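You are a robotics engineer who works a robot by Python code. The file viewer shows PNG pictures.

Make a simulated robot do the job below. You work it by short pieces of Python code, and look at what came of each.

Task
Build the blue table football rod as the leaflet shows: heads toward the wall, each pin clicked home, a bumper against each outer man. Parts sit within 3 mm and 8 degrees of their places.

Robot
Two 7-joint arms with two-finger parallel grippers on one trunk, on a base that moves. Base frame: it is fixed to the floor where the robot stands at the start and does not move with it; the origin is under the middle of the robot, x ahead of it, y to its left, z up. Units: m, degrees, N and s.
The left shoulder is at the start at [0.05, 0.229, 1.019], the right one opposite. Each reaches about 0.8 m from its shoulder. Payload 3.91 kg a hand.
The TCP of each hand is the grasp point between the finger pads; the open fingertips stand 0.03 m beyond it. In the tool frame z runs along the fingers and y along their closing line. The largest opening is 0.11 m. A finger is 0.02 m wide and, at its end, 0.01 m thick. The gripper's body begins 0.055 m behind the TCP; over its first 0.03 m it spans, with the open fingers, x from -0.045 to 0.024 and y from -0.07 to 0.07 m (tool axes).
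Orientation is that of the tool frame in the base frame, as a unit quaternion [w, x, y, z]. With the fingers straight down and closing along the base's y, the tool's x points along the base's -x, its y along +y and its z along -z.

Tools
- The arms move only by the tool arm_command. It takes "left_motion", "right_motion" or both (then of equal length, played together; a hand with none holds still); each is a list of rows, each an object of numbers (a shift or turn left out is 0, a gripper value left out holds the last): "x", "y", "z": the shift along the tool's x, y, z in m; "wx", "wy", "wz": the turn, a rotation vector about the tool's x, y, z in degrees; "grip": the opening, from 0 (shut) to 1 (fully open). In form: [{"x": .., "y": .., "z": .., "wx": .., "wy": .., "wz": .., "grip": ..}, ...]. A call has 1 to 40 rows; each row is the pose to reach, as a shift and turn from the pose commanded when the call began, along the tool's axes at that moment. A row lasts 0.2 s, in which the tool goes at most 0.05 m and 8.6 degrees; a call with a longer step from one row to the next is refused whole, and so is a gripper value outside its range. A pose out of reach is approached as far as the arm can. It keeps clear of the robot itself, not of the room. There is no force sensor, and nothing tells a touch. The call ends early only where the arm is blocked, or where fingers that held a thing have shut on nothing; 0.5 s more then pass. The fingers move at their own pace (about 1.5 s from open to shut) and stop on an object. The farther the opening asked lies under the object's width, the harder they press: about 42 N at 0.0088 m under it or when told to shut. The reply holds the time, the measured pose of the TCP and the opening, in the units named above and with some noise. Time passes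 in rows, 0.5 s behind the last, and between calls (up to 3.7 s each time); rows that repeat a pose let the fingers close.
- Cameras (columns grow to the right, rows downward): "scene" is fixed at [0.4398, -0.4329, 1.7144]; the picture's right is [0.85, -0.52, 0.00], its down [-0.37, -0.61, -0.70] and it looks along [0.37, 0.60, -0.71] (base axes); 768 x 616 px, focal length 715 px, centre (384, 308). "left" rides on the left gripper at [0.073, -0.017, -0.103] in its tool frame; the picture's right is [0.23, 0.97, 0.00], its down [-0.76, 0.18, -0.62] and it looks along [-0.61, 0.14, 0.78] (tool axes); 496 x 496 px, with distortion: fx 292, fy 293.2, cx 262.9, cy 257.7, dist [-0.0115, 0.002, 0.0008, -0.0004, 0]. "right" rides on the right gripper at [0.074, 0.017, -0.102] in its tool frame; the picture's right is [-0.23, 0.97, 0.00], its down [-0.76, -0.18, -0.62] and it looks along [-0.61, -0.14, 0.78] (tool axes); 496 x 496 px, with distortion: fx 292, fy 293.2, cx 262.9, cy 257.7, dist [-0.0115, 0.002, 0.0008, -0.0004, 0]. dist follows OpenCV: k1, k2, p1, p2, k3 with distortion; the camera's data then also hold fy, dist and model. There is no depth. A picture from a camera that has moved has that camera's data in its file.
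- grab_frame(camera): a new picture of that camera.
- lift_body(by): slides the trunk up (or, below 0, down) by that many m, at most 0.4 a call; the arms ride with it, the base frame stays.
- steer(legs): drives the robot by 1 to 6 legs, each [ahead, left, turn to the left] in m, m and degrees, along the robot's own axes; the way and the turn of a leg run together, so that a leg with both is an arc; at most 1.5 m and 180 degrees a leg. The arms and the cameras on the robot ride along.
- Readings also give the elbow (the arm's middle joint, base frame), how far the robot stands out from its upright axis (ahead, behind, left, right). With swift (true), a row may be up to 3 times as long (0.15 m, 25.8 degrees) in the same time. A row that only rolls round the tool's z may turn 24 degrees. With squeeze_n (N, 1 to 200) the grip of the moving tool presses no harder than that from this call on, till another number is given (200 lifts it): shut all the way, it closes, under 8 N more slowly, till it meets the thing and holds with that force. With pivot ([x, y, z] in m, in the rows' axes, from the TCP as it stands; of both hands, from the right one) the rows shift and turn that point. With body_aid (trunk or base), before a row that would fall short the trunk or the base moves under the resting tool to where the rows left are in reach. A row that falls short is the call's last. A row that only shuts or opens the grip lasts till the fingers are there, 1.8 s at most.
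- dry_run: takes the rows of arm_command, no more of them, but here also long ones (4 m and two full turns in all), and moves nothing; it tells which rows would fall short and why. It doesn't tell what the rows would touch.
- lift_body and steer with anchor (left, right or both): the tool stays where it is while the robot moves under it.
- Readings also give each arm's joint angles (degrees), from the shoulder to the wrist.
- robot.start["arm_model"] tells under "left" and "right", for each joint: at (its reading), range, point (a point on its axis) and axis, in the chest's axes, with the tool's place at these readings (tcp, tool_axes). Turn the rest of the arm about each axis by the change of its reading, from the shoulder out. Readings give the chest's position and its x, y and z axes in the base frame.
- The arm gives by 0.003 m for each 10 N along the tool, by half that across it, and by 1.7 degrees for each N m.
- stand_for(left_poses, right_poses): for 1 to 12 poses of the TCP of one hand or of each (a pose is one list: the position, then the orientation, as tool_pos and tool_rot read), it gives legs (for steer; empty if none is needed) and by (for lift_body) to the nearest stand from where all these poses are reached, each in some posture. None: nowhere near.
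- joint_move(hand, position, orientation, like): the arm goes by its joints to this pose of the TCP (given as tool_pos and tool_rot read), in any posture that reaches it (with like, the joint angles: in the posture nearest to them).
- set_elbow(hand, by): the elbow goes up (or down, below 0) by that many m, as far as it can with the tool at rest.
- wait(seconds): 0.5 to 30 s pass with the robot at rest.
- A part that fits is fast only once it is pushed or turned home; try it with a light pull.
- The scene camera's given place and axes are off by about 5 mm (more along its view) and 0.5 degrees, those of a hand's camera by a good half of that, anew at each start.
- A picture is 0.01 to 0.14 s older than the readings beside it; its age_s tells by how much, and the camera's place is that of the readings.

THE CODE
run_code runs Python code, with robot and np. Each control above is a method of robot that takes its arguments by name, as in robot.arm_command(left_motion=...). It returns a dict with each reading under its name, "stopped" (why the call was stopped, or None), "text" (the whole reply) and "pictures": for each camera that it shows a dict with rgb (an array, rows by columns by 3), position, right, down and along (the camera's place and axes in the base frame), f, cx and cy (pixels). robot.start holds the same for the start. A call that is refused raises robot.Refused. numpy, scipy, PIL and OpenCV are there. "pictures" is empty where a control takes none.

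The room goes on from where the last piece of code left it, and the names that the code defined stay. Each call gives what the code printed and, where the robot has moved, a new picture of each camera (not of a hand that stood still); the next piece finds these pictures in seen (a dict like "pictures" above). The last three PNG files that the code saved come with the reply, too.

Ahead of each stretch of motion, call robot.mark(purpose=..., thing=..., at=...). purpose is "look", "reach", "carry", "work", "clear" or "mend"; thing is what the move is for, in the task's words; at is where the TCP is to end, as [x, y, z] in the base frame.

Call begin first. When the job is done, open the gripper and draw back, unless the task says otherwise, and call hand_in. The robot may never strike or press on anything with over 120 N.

Request:
begin()

```text
The code runs in /workdir/runs/start0.
clock: 0.0
left_tool_pos: [0.3469, 0.2318, 1.1681]
left_tool_rot: [0.001, -0.001, 1.0, 0.0]
left_finger_gap: 0.1101
left_joint angles: [-11.9, 143.4, 46.5, 92.6, 145.3, -104.2, 39.0]
left_elbow: [0.1191, 0.4006, 1.268]
right_tool_pos: [0.4086, -0.083, 1.1462]
right_tool_rot: [0.001, 0.001, 1.0, 0.001]
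right_finger_gap: 0.1099
right_joint angles: [126.8, 20.7, -82.7, 77.6, -57.9, 115.2, -113.5]
right_elbow: [0.2873, -0.3177, 1.1972]
trunk travel left (down, up): [-0.239, 0.264]
robot x, y, heading: [-0.0001, 0.0011, 0.1]
stands out: [0.453, 0.295, 0.477, 0.386]
chest position: [0.0007, -0.0005, 1.0189]
chest axes: [[1.0, 0.0, 0.0], [0.0, 1.0, 0.0], [0.0, 0.0, 1.0]]
at 0 s; pictures: scene, right, left
```

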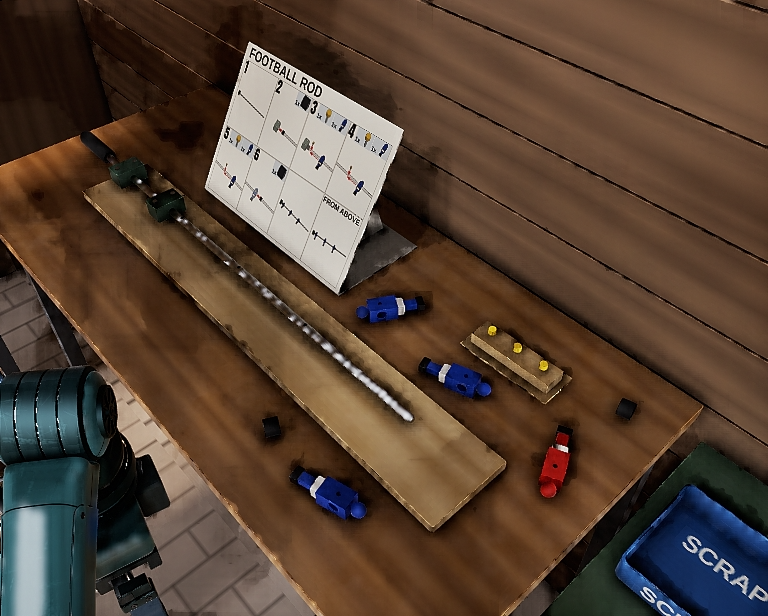

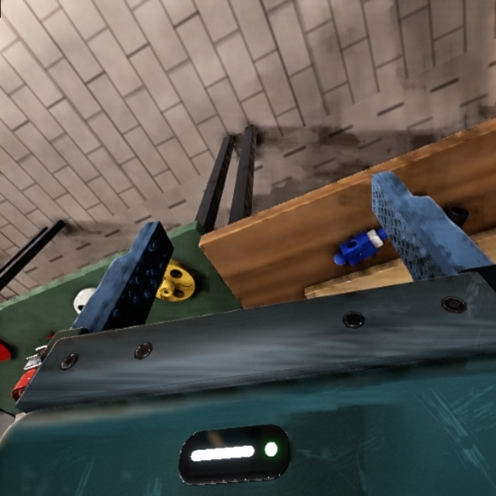

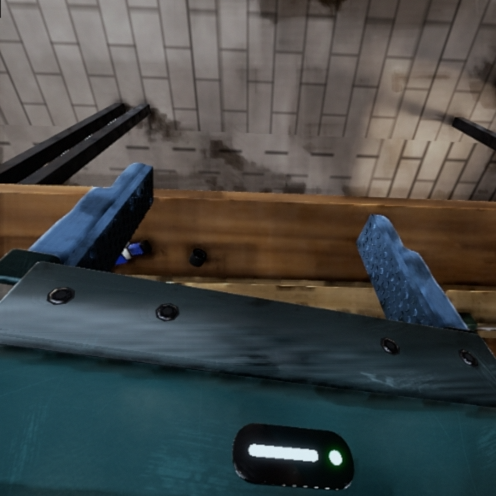

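```python
import cv2, json
from PIL import Image
print(robot.start.keys())
print(robot.start['arm_model'])
for k,v in robot.start['pictures'].items():
    print(k,{a:b for a,b in v.items() if a!='rgb'})
def crop(img,box,s,name):
    x0,y0,x1,y1=box
    im=Image.fromarray(np.asarray(img).astype(np.uint8)[y0:y1,x0:x1]).resize((int((x1-x0)*s),int((y1-y0)*s)),Image.LANCZOS)
    im.save(name); return im
fr=[robot.grab_frame(camera='scene') for i in range(6)]
print(fr[0].keys(), fr[-1]['text'])
sc=np.mean([f['pictures']['scene']['rgb'].astype(float) for f in fr],0)
print(np.std([f['pictures']['scene']['rgb'].astype(float) for f in fr],0).mean())
crop(sc,(190,30,420,300),4.5,'a.png')
crop(sc,(250,270,660,540),3,'b.png')
crop(sc,(60,110,320,330),4.5,'c.png')
```

```text
dict_keys(['stopped', 'text', 'clock', 'left_tool_pos', 'left_tool_rot', 'left_finger_gap', 'left_joint angles', 'left_elbow', 'right_tool_pos', 'right_tool_rot', 'right_finger_gap', 'right_joint angles', 'right_elbow', 'trunk travel left (down, up)', 'robot x, y, heading', 'stands out', 'chest position', 'chest axes', 'pictures', 'arm_model'])
{'left': {'at': [-11.89, 143.4, 46.51, 92.58, 145.34, -104.18, 38.99], 'range': [[-66.0, 170.0], [-23.0, 147.0], [-147.0, 147.0], [2.0, 144.0], [-164.0, 164.0], [-115.0, 115.0], [-172.0, 172.0]], 'point': [[0.05, 0.1646, 0.0], [0.05, 0.229, 0.0], [0.0654, 0.2844, 0.0731], [0.1165, 0.4022, 0.2492], [0.193, 0.3551, 0.2887], [0.3468, 0.2309, 0.3389], [0.3469, 0.2309, 0.2839]], 'axis': [[0.0, -1.0, 0.0], [0.9785, 0.0, -0.2061], [-0.1655, -0.5962, -0.7856], [0.6254, 0.5525, -0.551], [-0.7543, 0.6087, -0.2458], [-0.6279, -0.7783, -0.0004], [-0.0009, 0.0002, 1.0]], 'slides': [False, False, False, False, False, False, False], 'tcp': [0.347, 0.2309, 0.1489], 'tool_axes': [[-1.0, -0.0016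, -0.0009], [-0.0016, 1.0, -0.0002], [0.0009, -0.0002, -1.0]]}, 'right': {'at': [126.82, 20.72, -82.72, 77.56, -57.93, 115.16, -113.5], 'range': [[-66.0, 170.0], [-23.0, 147.0], [-147.0, 147.0], [2.0, 144.0], [-164.0, 164.0], [-115.0, 115.0], [-172.0, 172.0]], 'point': [[0.05, -0.1646, 0.0], [0.05, -0.229, 0.0], [0.1196, -0.2619, 0.0521], [0.2862, -0.3201, 0.18], [0.3347, -0.2514, 0.2304], [0.4084, -0.0821, 0.3171], [0.4084, -0.0821, 0.2621]], 'axis': [[0.0, -1.0, 0.0], [0.5993, 0.0, -0.8005], [0.7488, -0.3538, 0.5605], [-0.6303, -0.1185, 0.7672], [0.3615, 0.8298, 0.4251], [-0.9169, 0.3992, 0.0004], [-0.0004, 0.0001, -1.0]], 'slides': [False, False, False, False, False, False, False], 'tcp': [0.4083, -0.0821, 0.1271], 'tool_axes': [[-1.0, 0.0004, 0.0004], [0.0004, 1.0, 0.0001], [-0.0004, 0.0001, -1.0]]}}
scene {'position': array([ 0.4398, -0.4329,  1.7144]), 'right': array([ 0.8539, -0.5204,  0.    ]), 'down': array([-0.3708, -0.6083, -0.7018]), 'along': array([ 0.3652,  0.5992, -0.7124]), 'f': 715.2, 'cx': 384.0, 'cy': 308.0, 'age_s': 0.103}
right {'position': array([ 0.3343, -0.0646,  1.2484]), 'right': array([0.228 , 0.9737, 0.001 ]), 'down': array([ 0.7619, -0.179 ,  0.6225]), 'along': array([ 0.6063, -0.1412, -0.7826]), 'f': 292.0, 'cx': 262.9, 'cy': 257.7, 'fy': 293.2, 'dist': array([-0.0115,  0.002 ,  0.0008, -0.0004,  0.    ]), 'model': 'radial', 'age_s': 0.031}
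left {'position': array([0.2736, 0.2141, 1.2709]), 'right': array([-2.283e-01,  9.736e-01, -4.000e-04]), 'down': array([0.7604, 0.1786, 0.6245]), 'along': array([ 0.6081,  0.1423, -0.7811]), 'f': 292.0, 'cx': 262.9, 'cy': 257.7, 'fy': 293.2, 'dist': array([-0.0115,  0.002 ,  0.0008, -0.0004,  0.    ]), 'model': 'radial', 'age_s': 0.022}
dict_keys(['stopped', 'text', 'taken', 'pictures']) taken
0.6548669274180751
at 0 s; pictures: a.png, b.png, c.png
```

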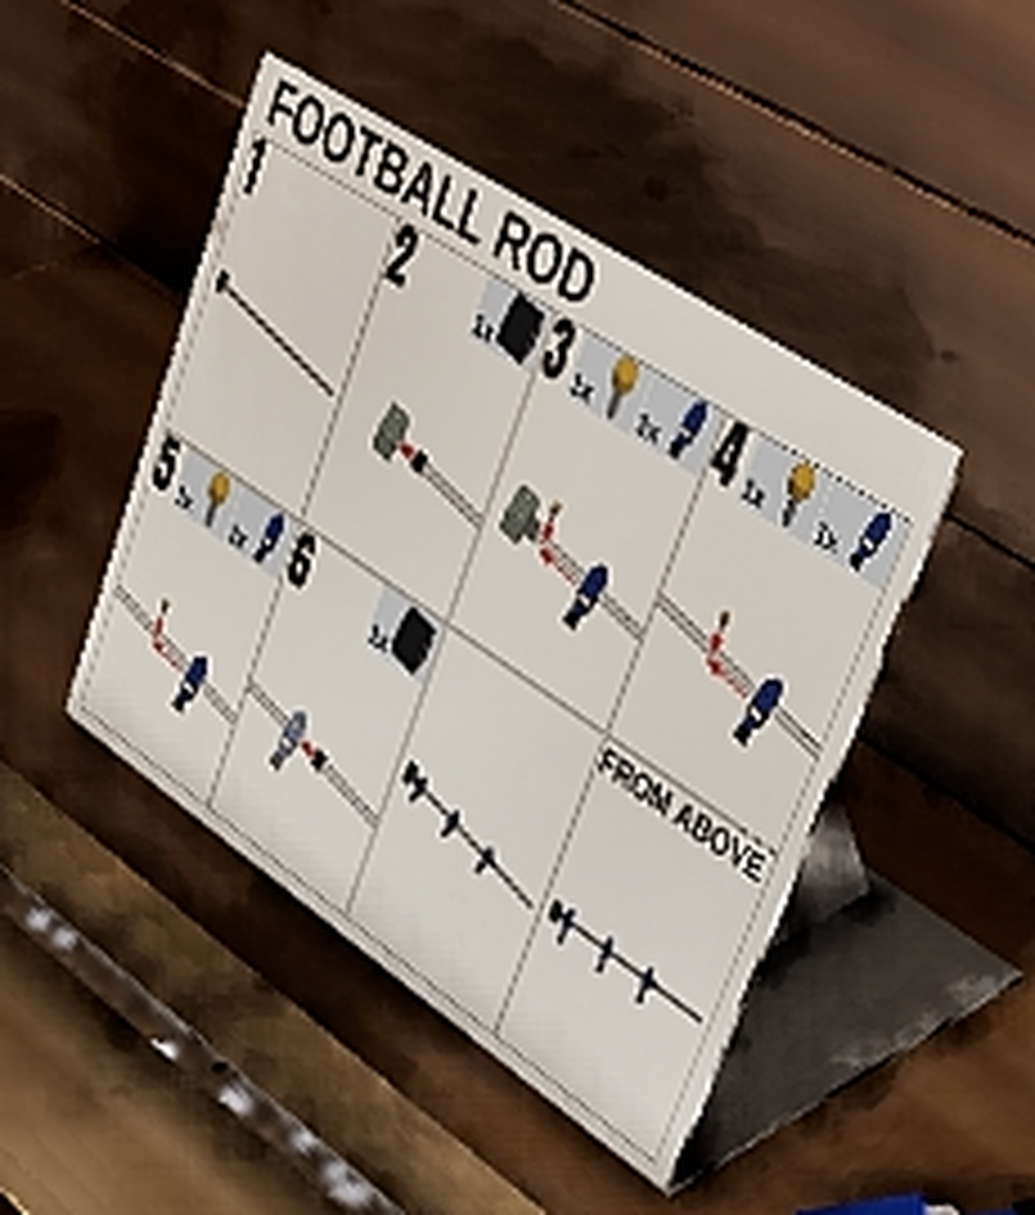

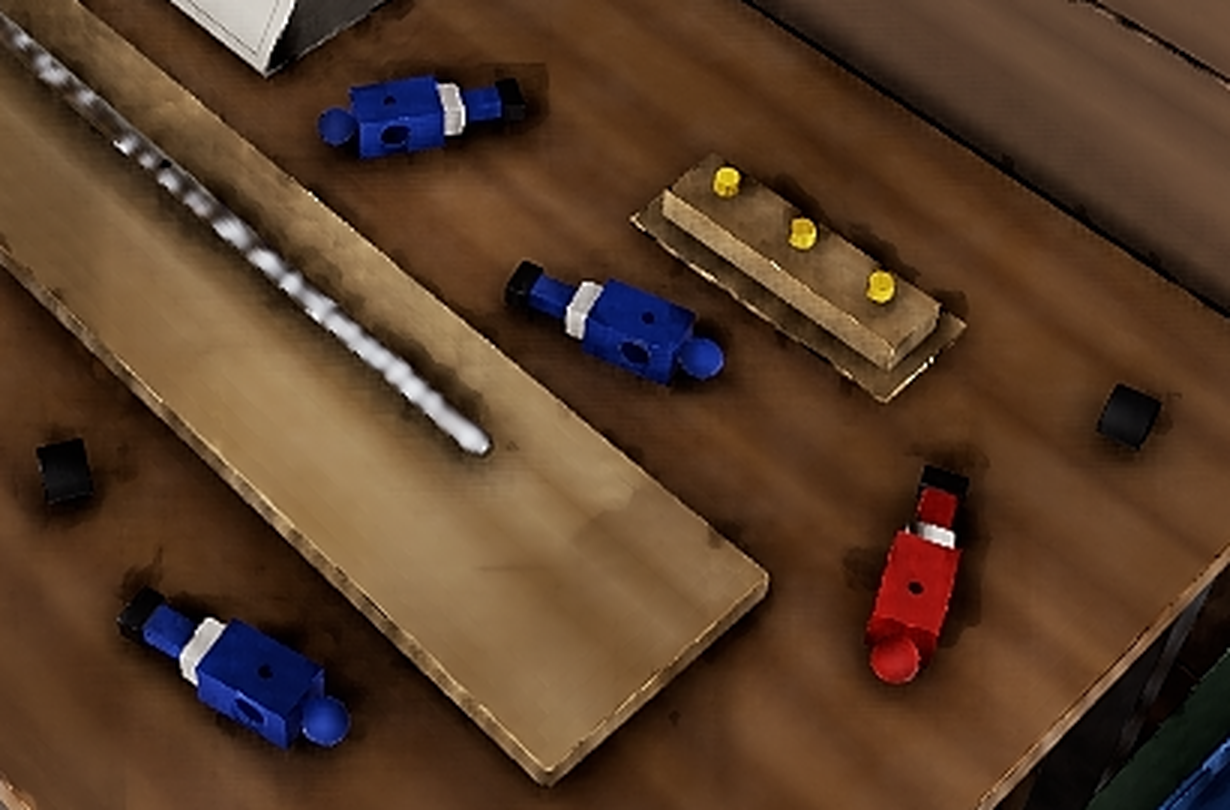

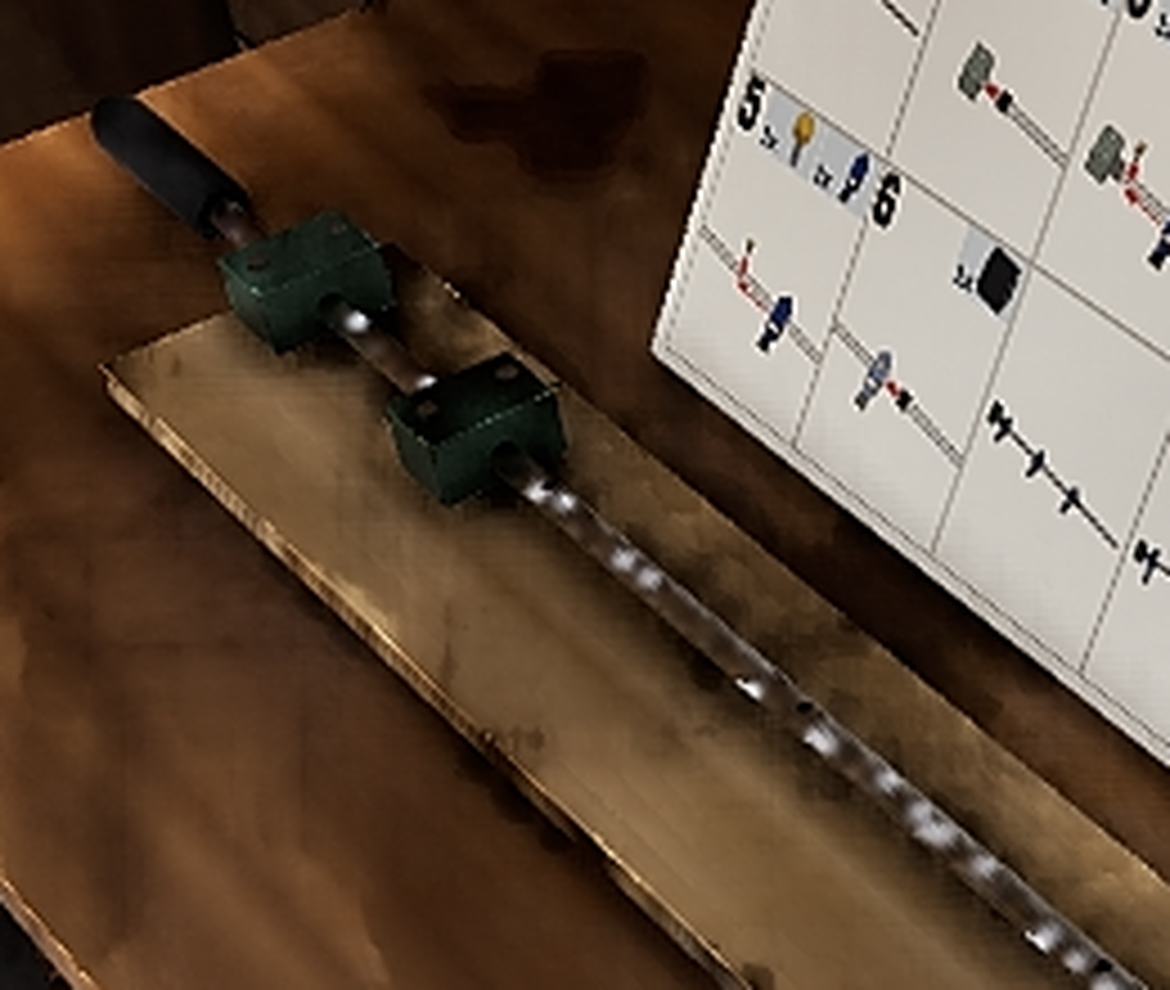

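```python
from scipy.spatial.transform import Rotation as Rot, Slerp
from scipy.optimize import least_squares
np.set_printoptions(precision=4,suppress=True)
def grab(cam,n=4):
    fs=[robot.grab_frame(camera=cam)['pictures'][cam] for i in range(n)]
    p=dict(fs[-1]); p['rgb']=np.mean([f['rgb'].astype(float) for f in fs],0)
    for k in ['position','right','down','along']:
        p[k]=np.mean([f[k] for f in fs],0)
    return p
def Kof(p):
    return np.array([[p['f'],0,p['cx']],[0,p.get('fy',p['f']),p['cy']],[0,0,1.]])
def Rc(p):
    R=np.array([p['right'],p['down'],p['along']]).T
    u,s,vt=np.linalg.svd(R); return u@vt
def ray(p,uv):
    if 'dist' in p:
        n=cv2.undistortPoints(np.array([[uv]],float),Kof(p),np.array(p['dist']))[0,0]
    else: n=[(uv[0]-p['cx'])/p['f'],(uv[1]-p['cy'])/p['f']]
    d=Rc(p)@np.array([n[0],n[1],1]); return np.array(p['position']),d/np.linalg.norm(d)
def proj(p,X):
    X=np.atleast_2d(np.array(X,float)); c=(X-p['position'])@Rc(p)
    uv,_=cv2.projectPoints(c,np.zeros(3),np.zeros(3),Kof(p),np.array(p.get('dist',np.zeros(5)),float))
    return uv[:,0,:]
def onz(p,uv,z):
    o,d=ray(p,uv); return o+d*(z-o[2])/d[2]
def tri(obs):
    A=np.zeros((3,3));b=np.zeros(3)
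    rs=[ray(p,uv) for p,uv in obs]
    for o,d in rs:
        M=np.eye(3)-np.outer(d,d);A+=M;b+=M@o
    X=np.linalg.solve(A,b)
    return X,[round(float(np.linalg.norm(np.cross(X-o,d))),4) for o,d in rs]
def zoom(p,box,s,name,gamma=1.0,grid=10,pts=None,lines=None):
    img=p['rgb'] if isinstance(p,dict) else p
    img=255*(np.clip(np.asarray(img,float),0,255)/255)**gamma
    x0,y0,x1,y1=box
    M=np.array([[s,0,-x0*s],[0,s,-y0*s]],float) # out = s*(px - x0)
    im=cv2.warpAffine(img.astype(np.float32),M,(int((x1-x0)*s),int((y1-y0)*s)),flags=cv2.INTER_CUBIC)
    im=np.ascontiguousarray(np.clip(im,0,255).astype(np.uint8))
    if grid:
        for x in range(int(np.ceil(x0/grid)*grid),x1,grid):
            X=int((x-x0)*s); cv2.line(im,(X,0),(X,8),(0,255,0),1); cv2.putText(im,str(x),(X-10,20),0,0.35,(0,255,0),1)
        for y in range(int(np.ceil(y0/grid)*grid),y1,grid):
            Y=int((y-y0)*s); cv2.line(im,(0,Y),(8,Y),(0,255,0),1); cv2.putText(im,str(y),(10,Y+4),0,0.35,(0,255,0),1)
    if pts is not None:
        for u,v in pts:
            cv2.drawMarker(im,(int(round((u-x0)*s)),int(round((v-y0)*s))),(255,0,255),cv2.MARKER_CROSS,9,1)
    if lines is not None:
        for L in lines:
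            L=np.round((np.array(L)-[x0,y0])*s*16).astype(np.int32)
            cv2.polylines(im,[L],False,(0,255,255),1,cv2.LINE_AA,4)
    if name: Image.fromarray(im).save(name)
    return im
S0=grab('scene',8);R0=grab('right',8);L0=grab('left',8)
zoom(R0,(180,130,496,330),4,'a.png',0.8,20)
zoom(L0,(90,200,250,310),7,'b.png',0.7)
zoom(S0,(240,390,520,560),4.5,'c.png',0.7)
```

```text
at 0 s; pictures: a.png, b.png, c.png
```

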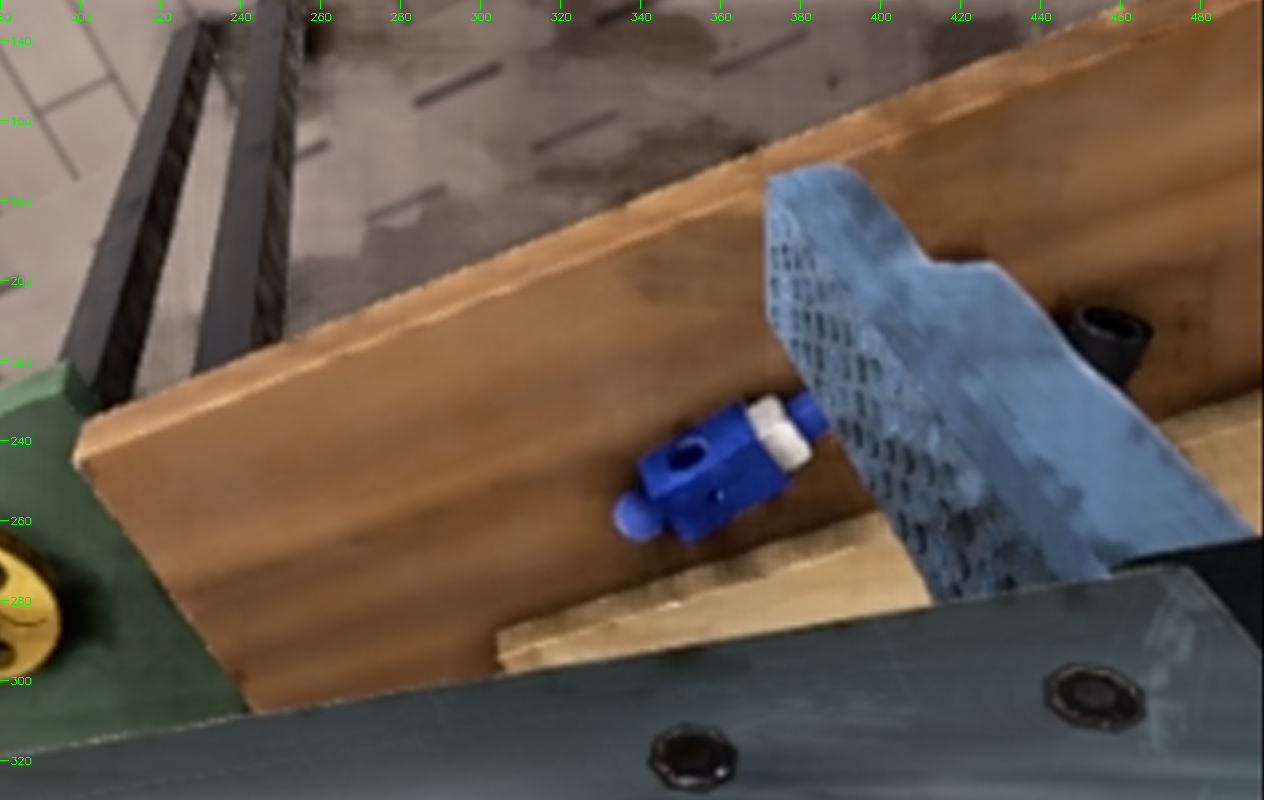

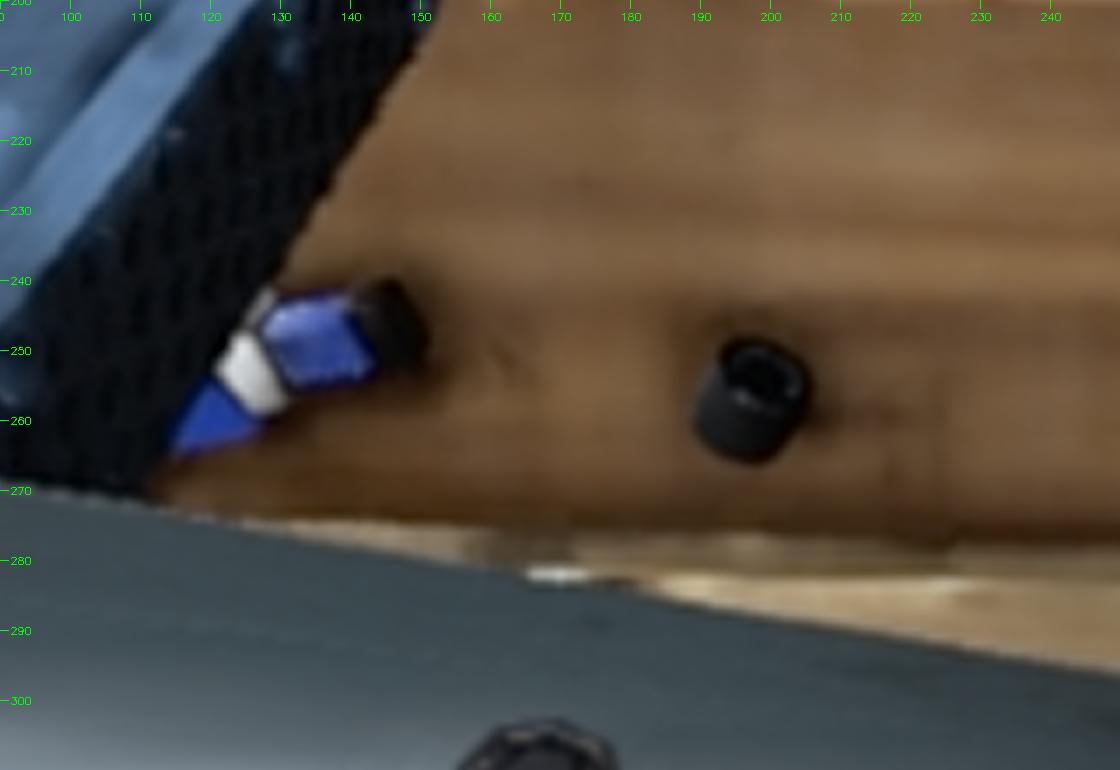

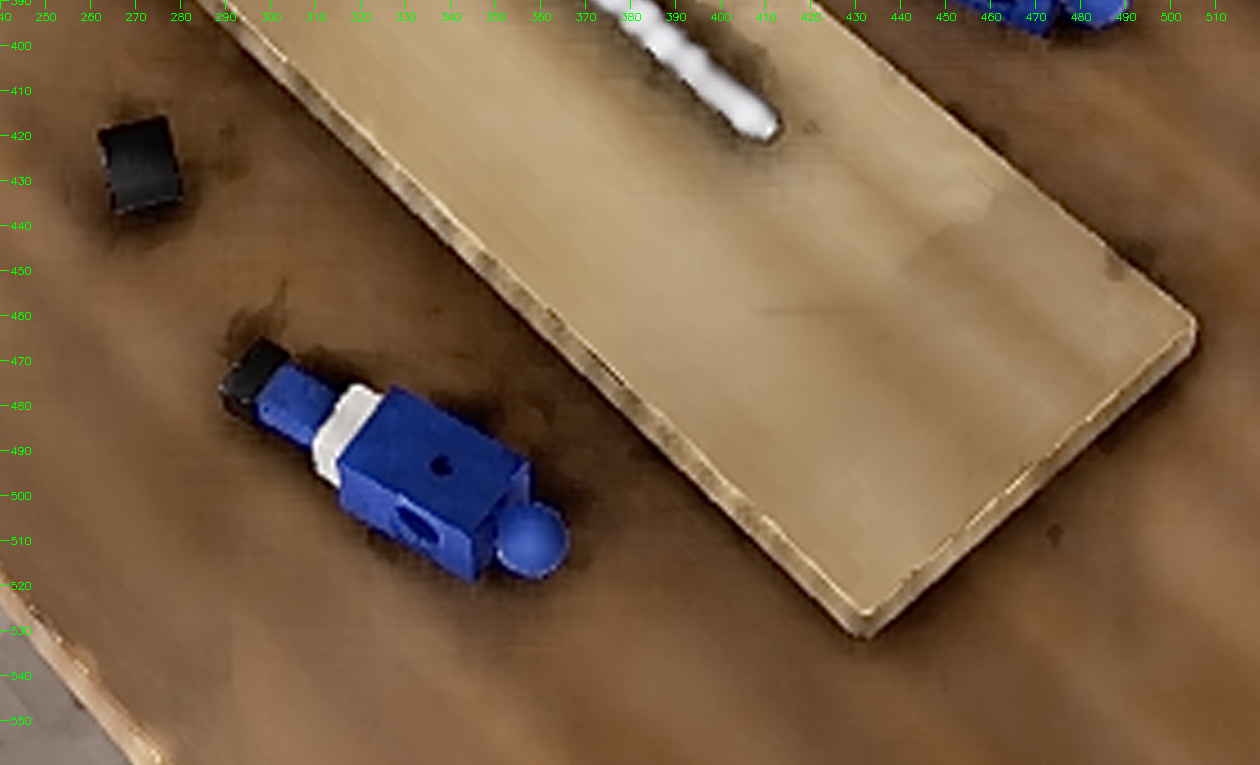

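```python
def px(box,s,x,y): return (box[0]+x/s,box[1]+y/s)
bR=(180,130);bL=(90,200);bS=(240,390)
print('pinhole',tri([(R0,px(bR,4,715,495)),(S0,px(bS,4.5,441,465))]))
print('head',tri([(R0,px(bR,4,639,516)),(S0,px(bS,4.5,532,540))]))
print('bore',tri([(R0,px(bR,4,687,455)),(S0,px(bS,4.5,418,524))]))
print('board top corner',tri([(R0,px(bR,4,503,659)),(S0,px(bS,4.5,865,614))]))
print('board bot corner',tri([(R0,px(bR,4,498,630)),(S0,px(bS,4.5,865,639))]))
print('bumper',tri([(L0,px(bL,7,752,400)),(S0,px(bS,4.5,141,165))]))
print('bumper',tri([(R0,px(bR,4,1102,347)),(S0,px(bS,4.5,141,165))]))
zoom(S0,(140,180,290,320),8,'a.png',0.7)
zoom(S0,(270,290,430,440),7,'b.png',0.7)
zoom(S0,(440,300,650,440),6,'c.png',0.7)
```

```text
pinhole (array([0.642 , 0.0152, 0.8809]), [0.0051, 0.0051])
head (array([ 0.6561, -0.0132,  0.8686]), [0.0053, 0.0053])
bore (array([0.6302, 0.0083, 0.8679]), [0.0047, 0.0047])
board top corner (array([ 0.7269, -0.0808,  0.8671]), [0.0066, 0.0066])
board bot corner (array([ 0.7286, -0.0802,  0.8473]), [0.0056, 0.0056])
bumper (array([0.6181, 0.1716, 0.856 ]), [0.004, 0.004])
bumper (array([0.6122, 0.1595, 0.8742]), [0.0034, 0.0034])
at 0 s; pictures: a.png, b.png, c.png
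```

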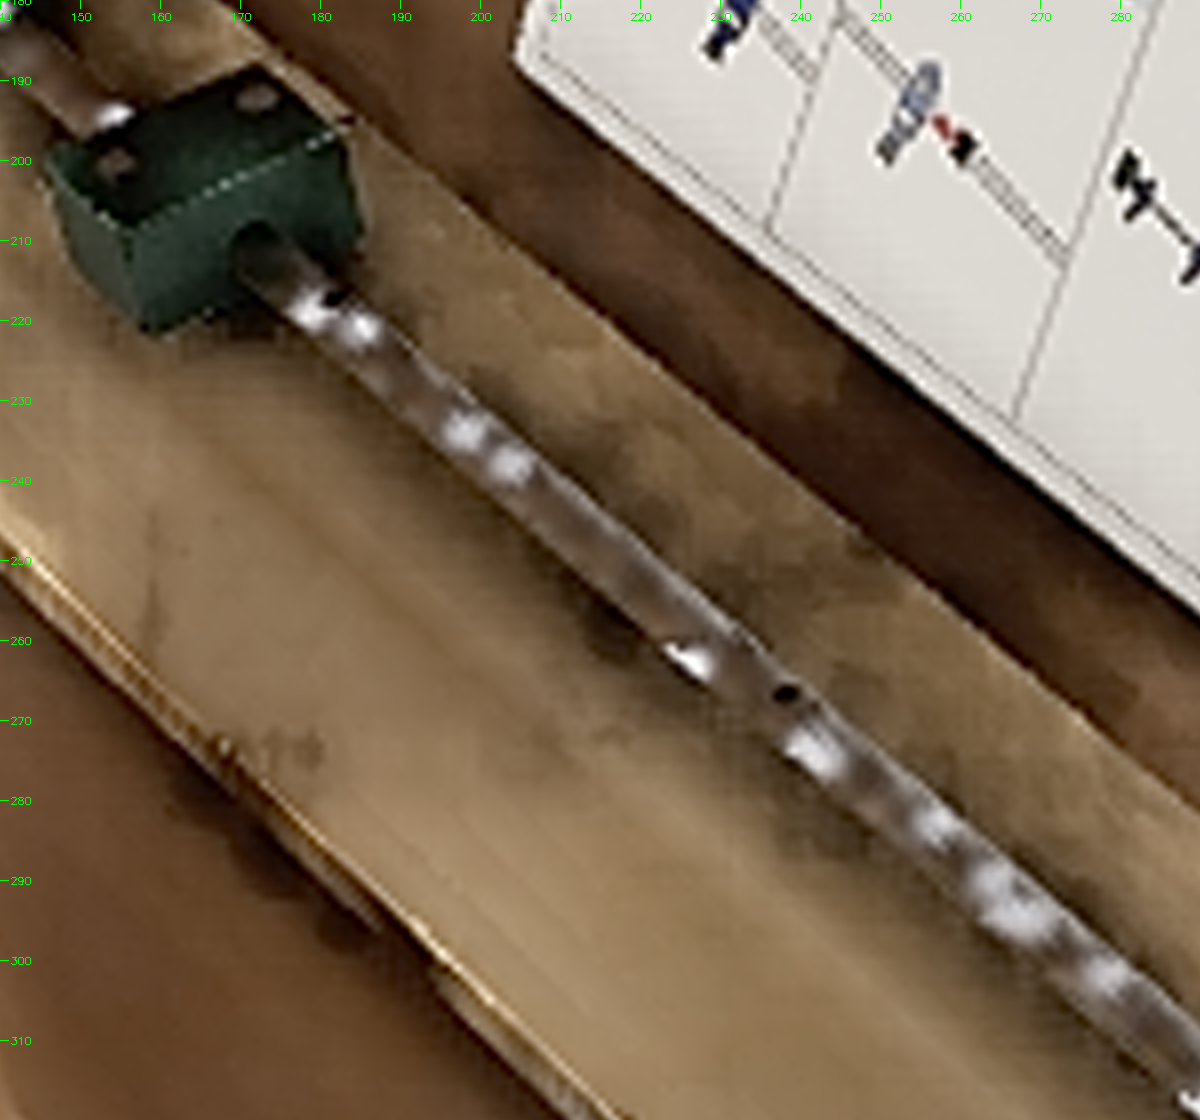

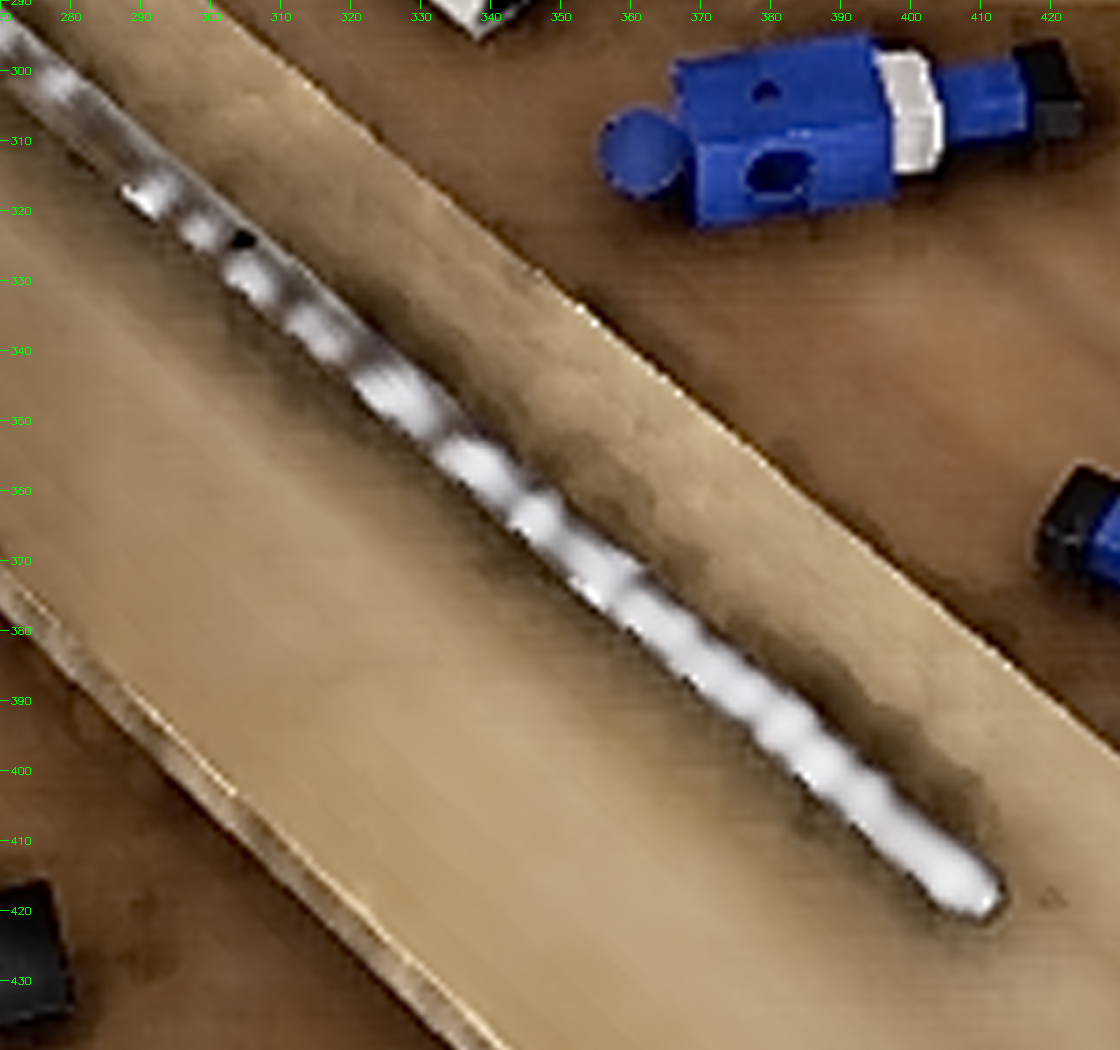

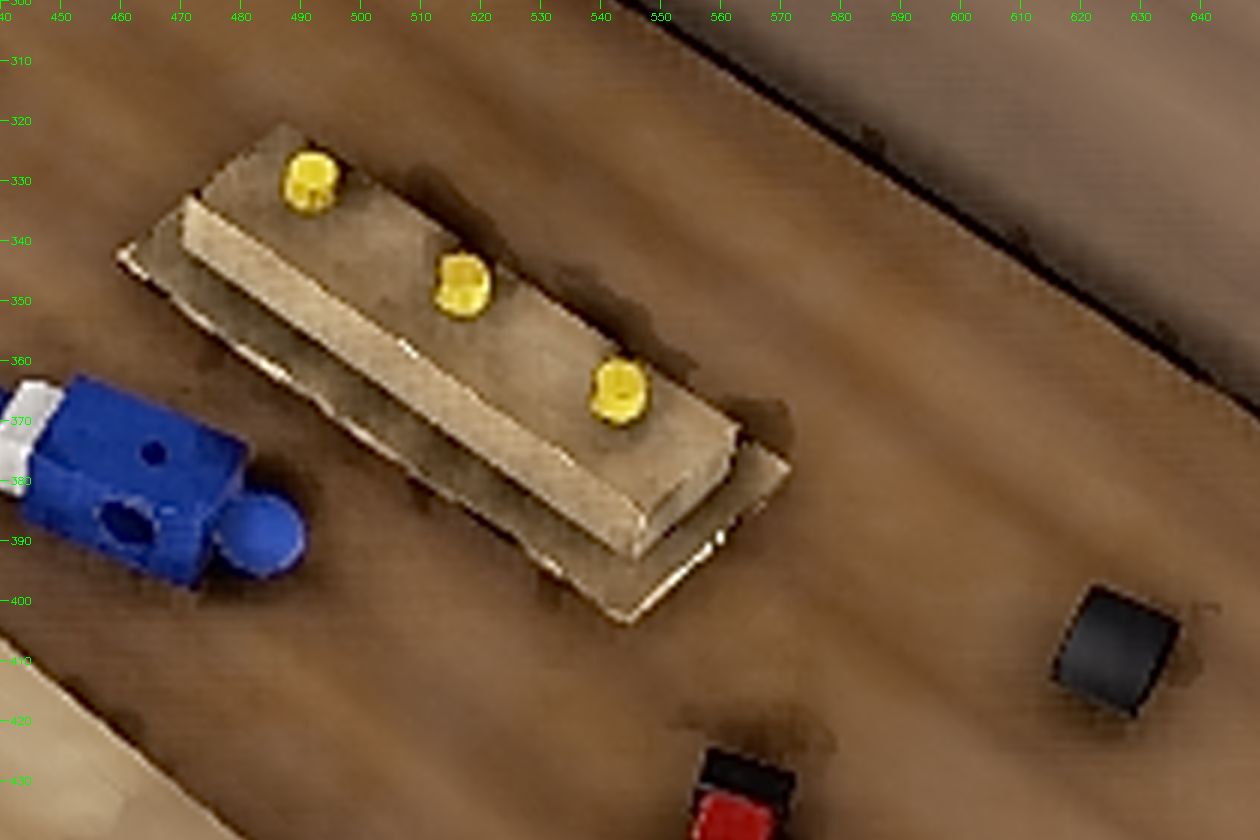

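```python
def ortho(p,z,xr,yr,res,name,gamma=0.7,grid=0.05):
    # picture: up = +x, left = +y
    xs=np.arange(xr[1],xr[0],-res);ys=np.arange(yr[1],yr[0],-res)
    X,Y=np.meshgrid(xs,ys,indexing='ij')
    P=np.stack([X.ravel(),Y.ravel(),np.full(X.size,z)],1)
    c=(P-p['position'])@Rc(p); n=c[:,:2]/c[:,2:3]
    d=p.get('dist',np.zeros(5)); r2=(n**2).sum(1); rad=1+d[0]*r2+d[1]*r2**2
    u=n[:,0]*rad+2*d[2]*n[:,0]*n[:,1]+d[3]*(r2+2*n[:,0]**2); v=n[:,1]*rad+d[2]*(r2+2*n[:,1]**2)+2*d[3]*n[:,0]*n[:,1]
    u=u*p['f']+p['cx'];v=v*p.get('fy',p['f'])+p['cy']; u[c[:,2]<0]=-10
    img=255*(np.clip(np.asarray(p['rgb'],float),0,255)/255)**gamma
    im=cv2.remap(img.astype(np.float32),u.reshape(X.shape).astype(np.float32),v.reshape(X.shape).astype(np.float32),cv2.INTER_CUBIC)
    im=np.ascontiguousarray(np.clip(im,0,255).astype(np.uint8))
    for x in np.arange(np.ceil(xr[0]/grid)*grid,xr[1],grid):
        r=int((xr[1]-x)/res);cv2.line(im,(0,r),(8,r),(0,255,0));cv2.putText(im,'%.3f'%x,(10,r+4),0,0.35,(0,255,0))
    for y in np.arange(np.ceil(yr[0]/grid)*grid,yr[1],grid):
        r=int((yr[1]-y)/res);cv2.line(im,(r,0),(r,8),(0,255,0));cv2.putText(im,'%.3f'%y,(r-12,20),0,0.35,(0,255,0))
    if name: Image.fromarray(im).save(name)
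    return im
ortho(S0,0.865,(0.5,1.3),(-0.25,1.0),0.001,'a.png')
src=np.float32([px((190,30),4.5,*q) for q in [(266,52),(962,453),(667,1194),(67,712)]])
H=cv2.getPerspectiveTransform(src,np.float32([[0,0],[1300,0],[1300,950],[0,950]]))
Image.fromarray(np.clip(cv2.warpPerspective(S0['rgb'].astype(np.float32),H,(1300,950),flags=cv2.INTER_CUBIC),0,255).astype(np.uint8)).save('b.png')
for z in [0.88,0.89,0.90]:
    print(z,[onz(S0,uv,z+0.008) for uv in [(181.8,217.2),(238.3,266.6),(304.6,324.1)]],onz(S0,(411,419),z),onz(S0,(172.5,212),z))
print([onz(S0,uv,0.863) for uv in [(432.2,526.4),(505.5,462),(82,191.5),(159,222),(185.5,210)]])
print('leaflet',[onz(S0,uv,0.852) for uv in src[2:]])
```

```text
0.88 [array([0.6663, 0.6591, 0.888 ]), array([0.7015, 0.478 , 0.888 ]), array([0.7372, 0.2972, 0.888 ])] [0.7851 0.06   0.88  ] [0.6591 0.6938 0.88  ]
0.89 [array([0.6636, 0.6459, 0.898 ]), array([0.6983, 0.467 , 0.898 ]), array([0.7336, 0.2883, 0.898 ])] [0.781  0.0541 0.89  ] [0.6565 0.6803 0.89  ]
0.9 [array([0.6609, 0.6326, 0.908 ]), array([0.6951, 0.456 , 0.908 ]), array([0.73  , 0.2795, 0.908 ])] [0.7768 0.0482 0.9   ] [0.6538 0.6668 0.9   ]
[array([ 0.7242, -0.0852,  0.863 ]), array([ 0.8642, -0.0584,  0.863 ]), array([0.5324, 0.874 , 0.863 ]), array([0.6312, 0.7006, 0.863 ]), array([0.6871, 0.7097, 0.863 ])]
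leaflet [array([0.8305, 0.3597, 0.852 ]), array([0.7493, 0.7725, 0.852 ])]
at 0 s; pictures: a.png, b.png
```

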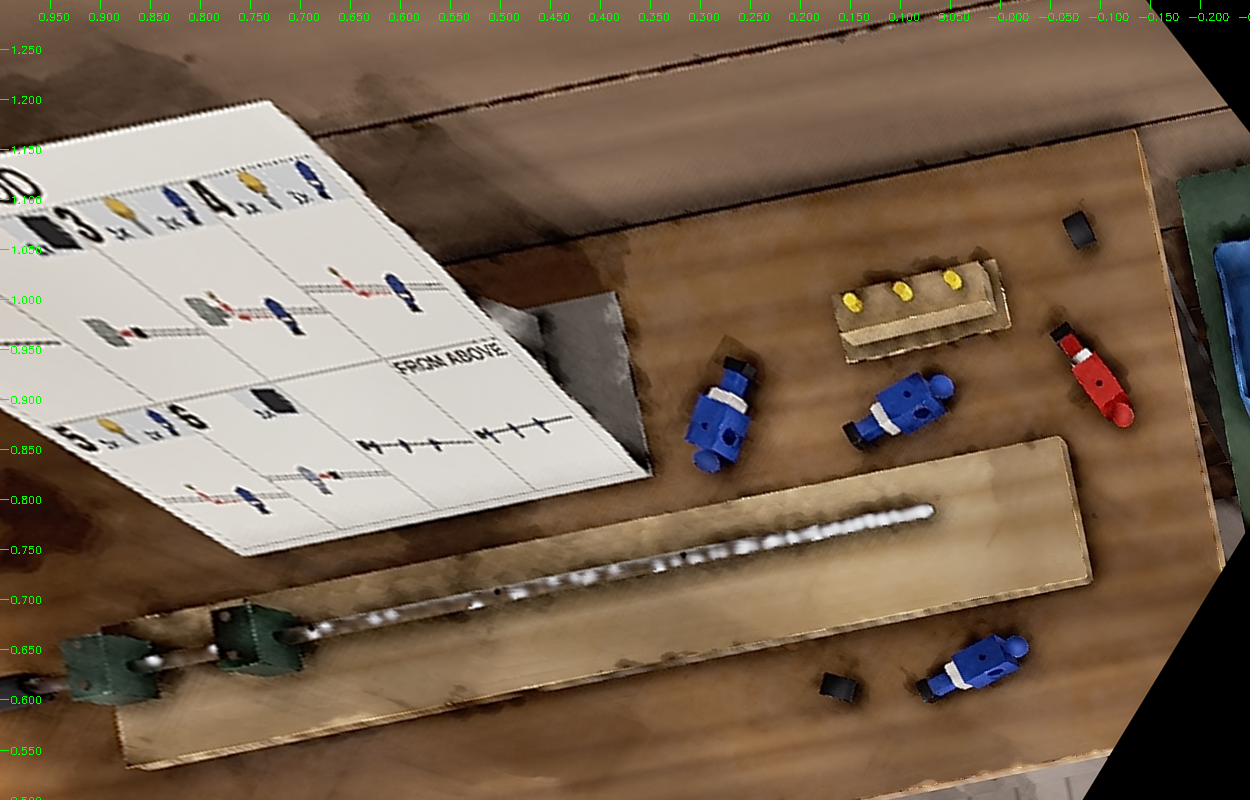

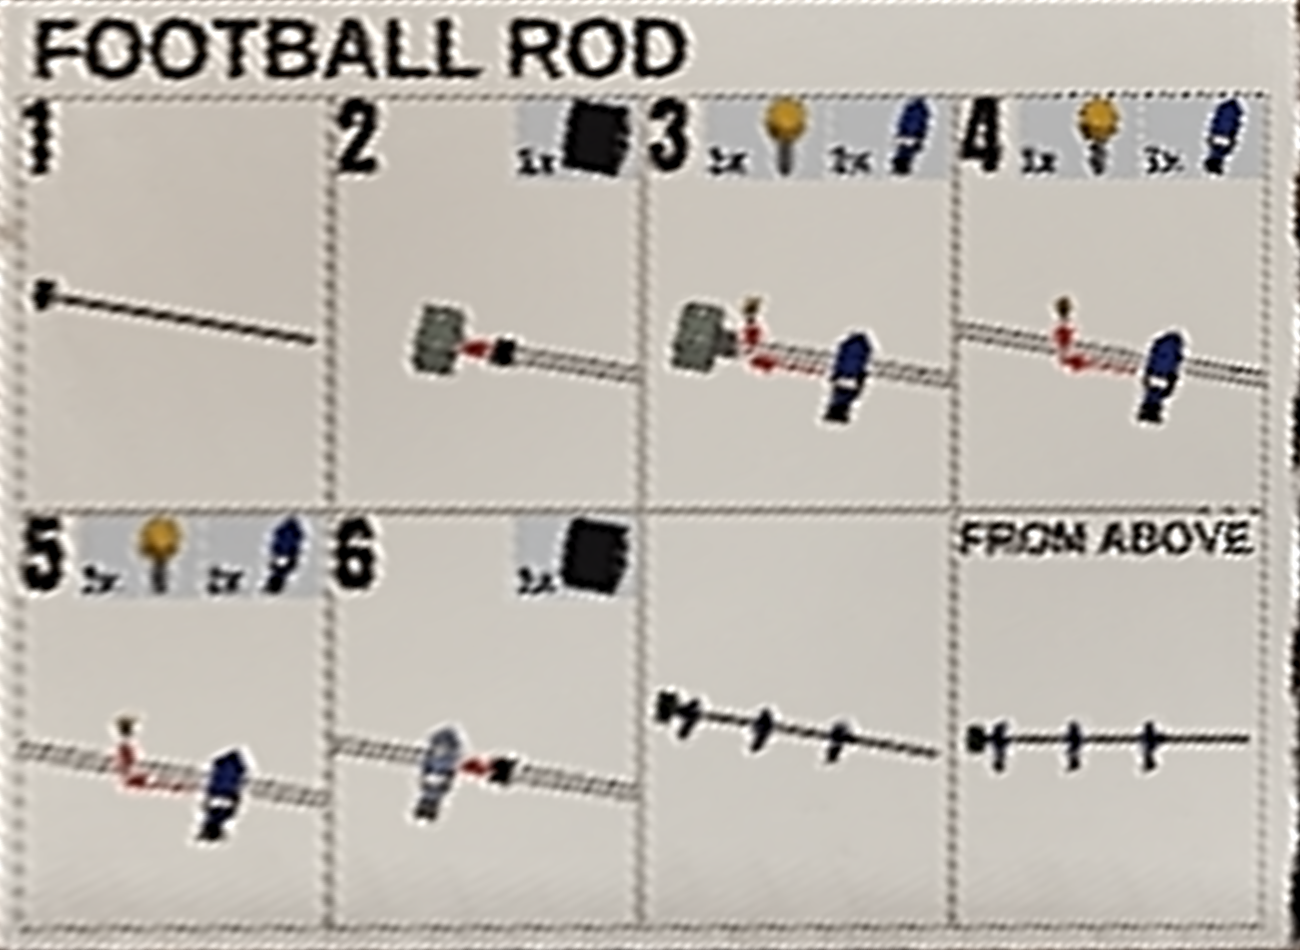

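```python
TH=np.radians(11.1)
N=np.array([np.cos(TH),np.sin(TH),0]);U=np.array([-np.sin(TH),np.cos(TH),0]);Z=np.array([0,0,1.])
def W(n,u,z): return n*N+u*U+z*Z
def T(p): p=np.array(p); return np.array([p@N,p@U,p@Z]).T
RD=Rot.from_matrix(np.diag([-1.,1,-1]))
def ori(yaw,tilt=0,side=0):
    # yaw rel. to table; tilt>0: fingers point away from camera side
    return Rot.from_euler('z',np.degrees(TH)+yaw,degrees=True)*RD*Rot.from_euler('y',-tilt,degrees=True)*Rot.from_euler('x',side,degrees=True)
def q(R): x,y,z,w=R.as_quat(); return [float(w),float(x),float(y),float(z)]
def fromq(a): return Rot.from_quat([a[1],a[2],a[3],a[0]])
def pose(p,R): return [float(a) for a in p]+q(R)
print(ori(0,30).as_matrix())
print('table edge',T(onz(R0,px(bR,4,77,462),0.85)),T(onz(R0,px(bR,4,1000,100),0.85)),T(onz(S0,(0,238),0.85)),T(onz(S0,(326,615),0.85)),T(onz(S0,(703,406),0.85)))
for nm,kw in dict(
 rod=dict(left_poses=[pose(W(.777,-.14,.91),ori(0)),pose(W(.777,.53,.91),ori(0))]),
 rodpins=dict(left_poses=[pose(W(.777,-.14,.91),ori(0)),pose(W(.777,.53,.91),ori(0)),pose(W(.984,-.05,.91),ori(0))]),
 rodpins20=dict(left_poses=[pose(W(.777,-.14,.91),ori(0)),pose(W(.777,.53,.91),ori(0)),pose(W(.984,-.05,.91),ori(0,20))]),
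 pin=dict(left_poses=[pose(W(.984,-.05,.91),ori(0))]),
 pinR=dict(right_poses=[pose(W(.984,-.05,.91),ori(0))]),
 b2=dict(right_poses=[pose(W(1.034,-.285,.885),ori(0))]),
 b2l=dict(left_poses=[pose(W(1.034,-.285,.885),ori(0))]),
).items():
    try: print(nm,robot.stand_for(**kw)['text'])
    except robot.Refused as e: print(nm,e)
```

```text
[[-0.8498 -0.1925  0.4906]
 [-0.1667  0.9813  0.0963]
 [-0.5     0.     -0.866 ]]
table edge [ 0.5365 -0.3448  0.85  ] [0.5356 0.0247 0.85  ] [0.5157 0.7415 0.85  ] [ 0.5252 -0.2137  0.85  ] [ 1.136  -0.3549  0.85  ]
rod legs: [[0.3, 0.075, 0.0], [0.0, 0.0, -15.0]]
by: 0.0
rodpins legs: [[0.3, 0.15, 0.0], [0.0, 0.0, -60.0]]
by: 0.0
rodpins20 legs: [[0.3, 0.075, 0.0], [0.0, 0.0, -30.0]]
by: 0.0
pin legs: [[0.3, 0.0, 0.0], [0.0, 0.0, -60.0]]
by: 0.0
pinR legs: [[0.3, 0.075, 0.0], [0.0, 0.0, 60.0]]
by: 0.0
b2 legs: [[0.3, 0.0, 0.0], [0.0, 0.0, 60.0]]
by: 0.0
b2l legs: [[0.3, -0.15, 0.0], [0.0, 0.0, -60.0]]
by: 0.0
at 0 s; pictures: scene
```

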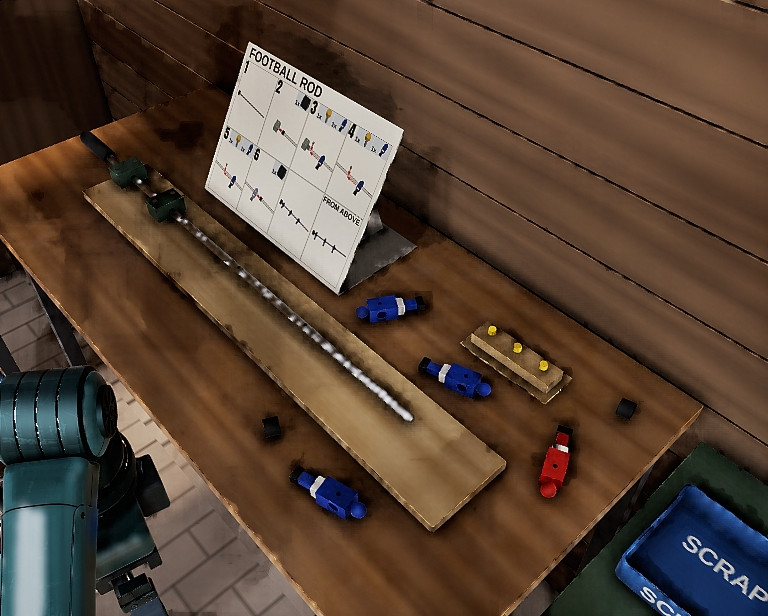

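```python
AM=robot.start['arm_model']
def rod_(a,t):
    K=np.array([[0,-a[2],a[1]],[a[2],0,-a[0]],[-a[1],a[0],0]]);return np.eye(3)+np.sin(t)*K+(1-np.cos(t))*K@K
AMn={h:{k:np.array(v,float) for k,v in AM[h].items()} for h in AM}
for h in AMn: AMn[h]['axis']/=np.linalg.norm(AMn[h]['axis'],axis=1)[:,None]
def fk(h,j,full=False):
    m=AMn[h];R=np.eye(3);t=np.zeros(3);ps=[];ax=[]
    for i in range(7):
        p=m['point'][i];a=m['axis'][i]
        ps.append(R@p+t);ax.append(R@a)
        Ri=rod_(a,np.radians(j[i]-m['at'][i])); t=t+R@(p-Ri@p);R=R@Ri
    P=R@m['tcp']+t;RR=R@m['tool_axes'].T
    return (P,RR,np.array(ps),np.array(ax)) if full else (P,RR)
def ik(h,p,R,j0,it=80):
    m=AMn[h];lo,hi=m['range'].T;j=np.array(j0,float);mid=(lo+hi)/2;hf=(hi-lo)/2
    for k in range(it):
        P,RR,ps,ax=fk(h,j,True)
        e=np.r_[p-P,0.2*cv2.Rodrigues(R@RR.T)[0].ravel()]
        J=np.r_[np.cross(ax,P-ps).T,0.2*ax.T]
        Ji=J.T@np.linalg.inv(J@J.T+1e-4*np.eye(6))
        g=-((j-mid)/hf)**5*0.3*(k<it-8)
        d=Ji@e+(np.eye(7)-Ji@J)@g
        d*=min(1,0.3/np.abs(d).max())
        j=np.clip(j+np.degrees(d),lo,hi)
    return j,np.linalg.norm(e),np.minimum(j-lo,hi-j).min(),ps
keys={'b1':(W(.635,.043,.885),ori(-26)),'b1hi':(W(.635,.043,.98),ori(-26)),'btip':(W(.78,-.12,.90),ori(-90)),'bmid':(W(.78,.15,.90),ori(-90)),'bend':(W(.78,.54,.90),ori(-90)),
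'mA':(W(.625,-.08,.885),ori(-73)),'mB':(W(.89,-.06,.885),ori(-73)),'mC':(W(.93,.09,.885),ori(148)),'mtip':(W(.745,-.13,.90),ori(0)),'mend':(W(.745,.52,.90),ori(0)),
'p3':(W(.984,-.15,.91),ori(-30)),'p1':(W(.78,.52,.93),ori(0)),'b2':(W(1.034,-.285,.885),ori(-72))}
def evalstand(n,u,hd,zc,show=True):
    Rb=Rot.from_euler('z',np.degrees(TH)+hd,degrees=True);c=W(n,u,zc)
    out=[]
    for k,(p,R) in keys.items():
        best=None
        for j0 in ([80,45,70,80,50,90,0],[80,45,70,80,-130,-90,0],[80,45,-70,80,-50,90,0],[80,45,-70,80,130,-90,0]):
            j,e,mg,ps=ik('left',Rb.inv().apply(p-c),(Rb.inv()*R).as_matrix(),j0)
            if show and e<2e-3: print(' ',k,np.round(j),round(e,4),round(mg),T(Rb.apply(ps[3])+c))
evalstand(0.32,-0.10,-30,1.22)
```

```text
btip [ 69.  51. -88. 110.  72. -81.   0.] 0.0 34 [0.7616 0.1751 1.1449]
  bmid [ 95.  -9. 121. 120. 102.  61.   7.] 0.0 14 [ 0.7303 -0.1067  1.2385]
  bmid [  38.   99.  -70.  120. -101.   59.  145.] 0.0 24 [0.6198 0.348  1.2498]
  bmid [ 34. 100. -67. 120.  80. -58. -34.] 0.0 24 [0.6213 0.3469 1.2527]
  bend [ 73.  62. 120.  49.  86.  74.   7.] 0.0 27 [0.7244 0.2565 1.1733]
  bend [  8. 101. -87.  49. -13.  52.  39.] 0.0 46 [0.6284 0.3423 1.2584]
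  bend [ 108.  112. -124.   49.   96.  -73. -121.] 0.0 23 [0.5453 0.3736 1.1777]
  mA [ 58.  53. -94. 138.  55. -85.  43.] 0.0 6 [0.7432 0.1939 1.1126]
  mB [  54.   54.  -66.   91. -110.   85.  171.] 0.0 1 [0.7404 0.1983 1.1107]
  mB [ 65.  56. -81.  91.  76. -78.  -7.] 0.0 37 [0.7512 0.1983 1.1418]
  mC [ 84.  -9. 109.  85.  95.  70. -80.] 0.0 14 [ 0.7281 -0.1063  1.1803]
  mC [ 78. -11. 101.  86. -79. -76. 101.] 0.0 12 [ 0.7189 -0.1101  1.1513]
  mC [ 61.  72. -79.  85. -98.  72.  12.] 0.0 43 [0.7102 0.2729 1.168 ]
  mC [  61.   72.  -80.   85.   83.  -72. -168.] 0.0 4 [0.7103 0.2729 1.1684]
  mtip [  74.   49.  -96.  115. -108.   78.  -82.] 0.0 29 [0.7689 0.1621 1.1573]
  mtip [ 68.  50. -89. 115.  70. -82.  97.] 0.0 29 [0.763  0.1662 1.139 ]
  mend [ 98.  62. 117.  65.  70.  61.  89.] 0.0 30 [0.7302 0.2542 1.2299]
  mend [ 74.  56. 116.  65. -87. -75. -93.] 0.0 31 [0.7413 0.2299 1.1691]
  mend [  90.  118. -117.   65.  102.  -65.  -26.] 0.0 29 [0.5065 0.3825 1.211 ]
  p3 [ 82. -19.  99.  52.  89.  76. 147.] 0.0 4 [ 0.6923 -0.1464  1.1728]
  p3 [ 70. -18.  71.  52. -67. -87. -31.] 0.0 5 [ 0.6843 -0.1369  1.1215]
  p3 [  79.   31.  -93.   52.  -92.   77. -159.] 0.0 13 [0.7838 0.0641 1.1669]
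  p3 [ 74.  31. -81.  52.  79. -82.  20.] 0.0 33 [0.7795 0.0656 1.1463]
  p1 [ 95.  59. 113.  60.  73.  68.  95.] 0.0 34 [0.7389 0.2416 1.226 ]
  p1 [ 78.  56. 109.  60. -88. -79. -87.] 0.0 36 [0.7446 0.2272 1.1792]
  p1 [  82.  112. -110.   60.  108.  -68.  -26.] 0.0 35 [0.5375 0.3781 1.2273]
at 0 s; pictures: none, as the robot has not moved
```

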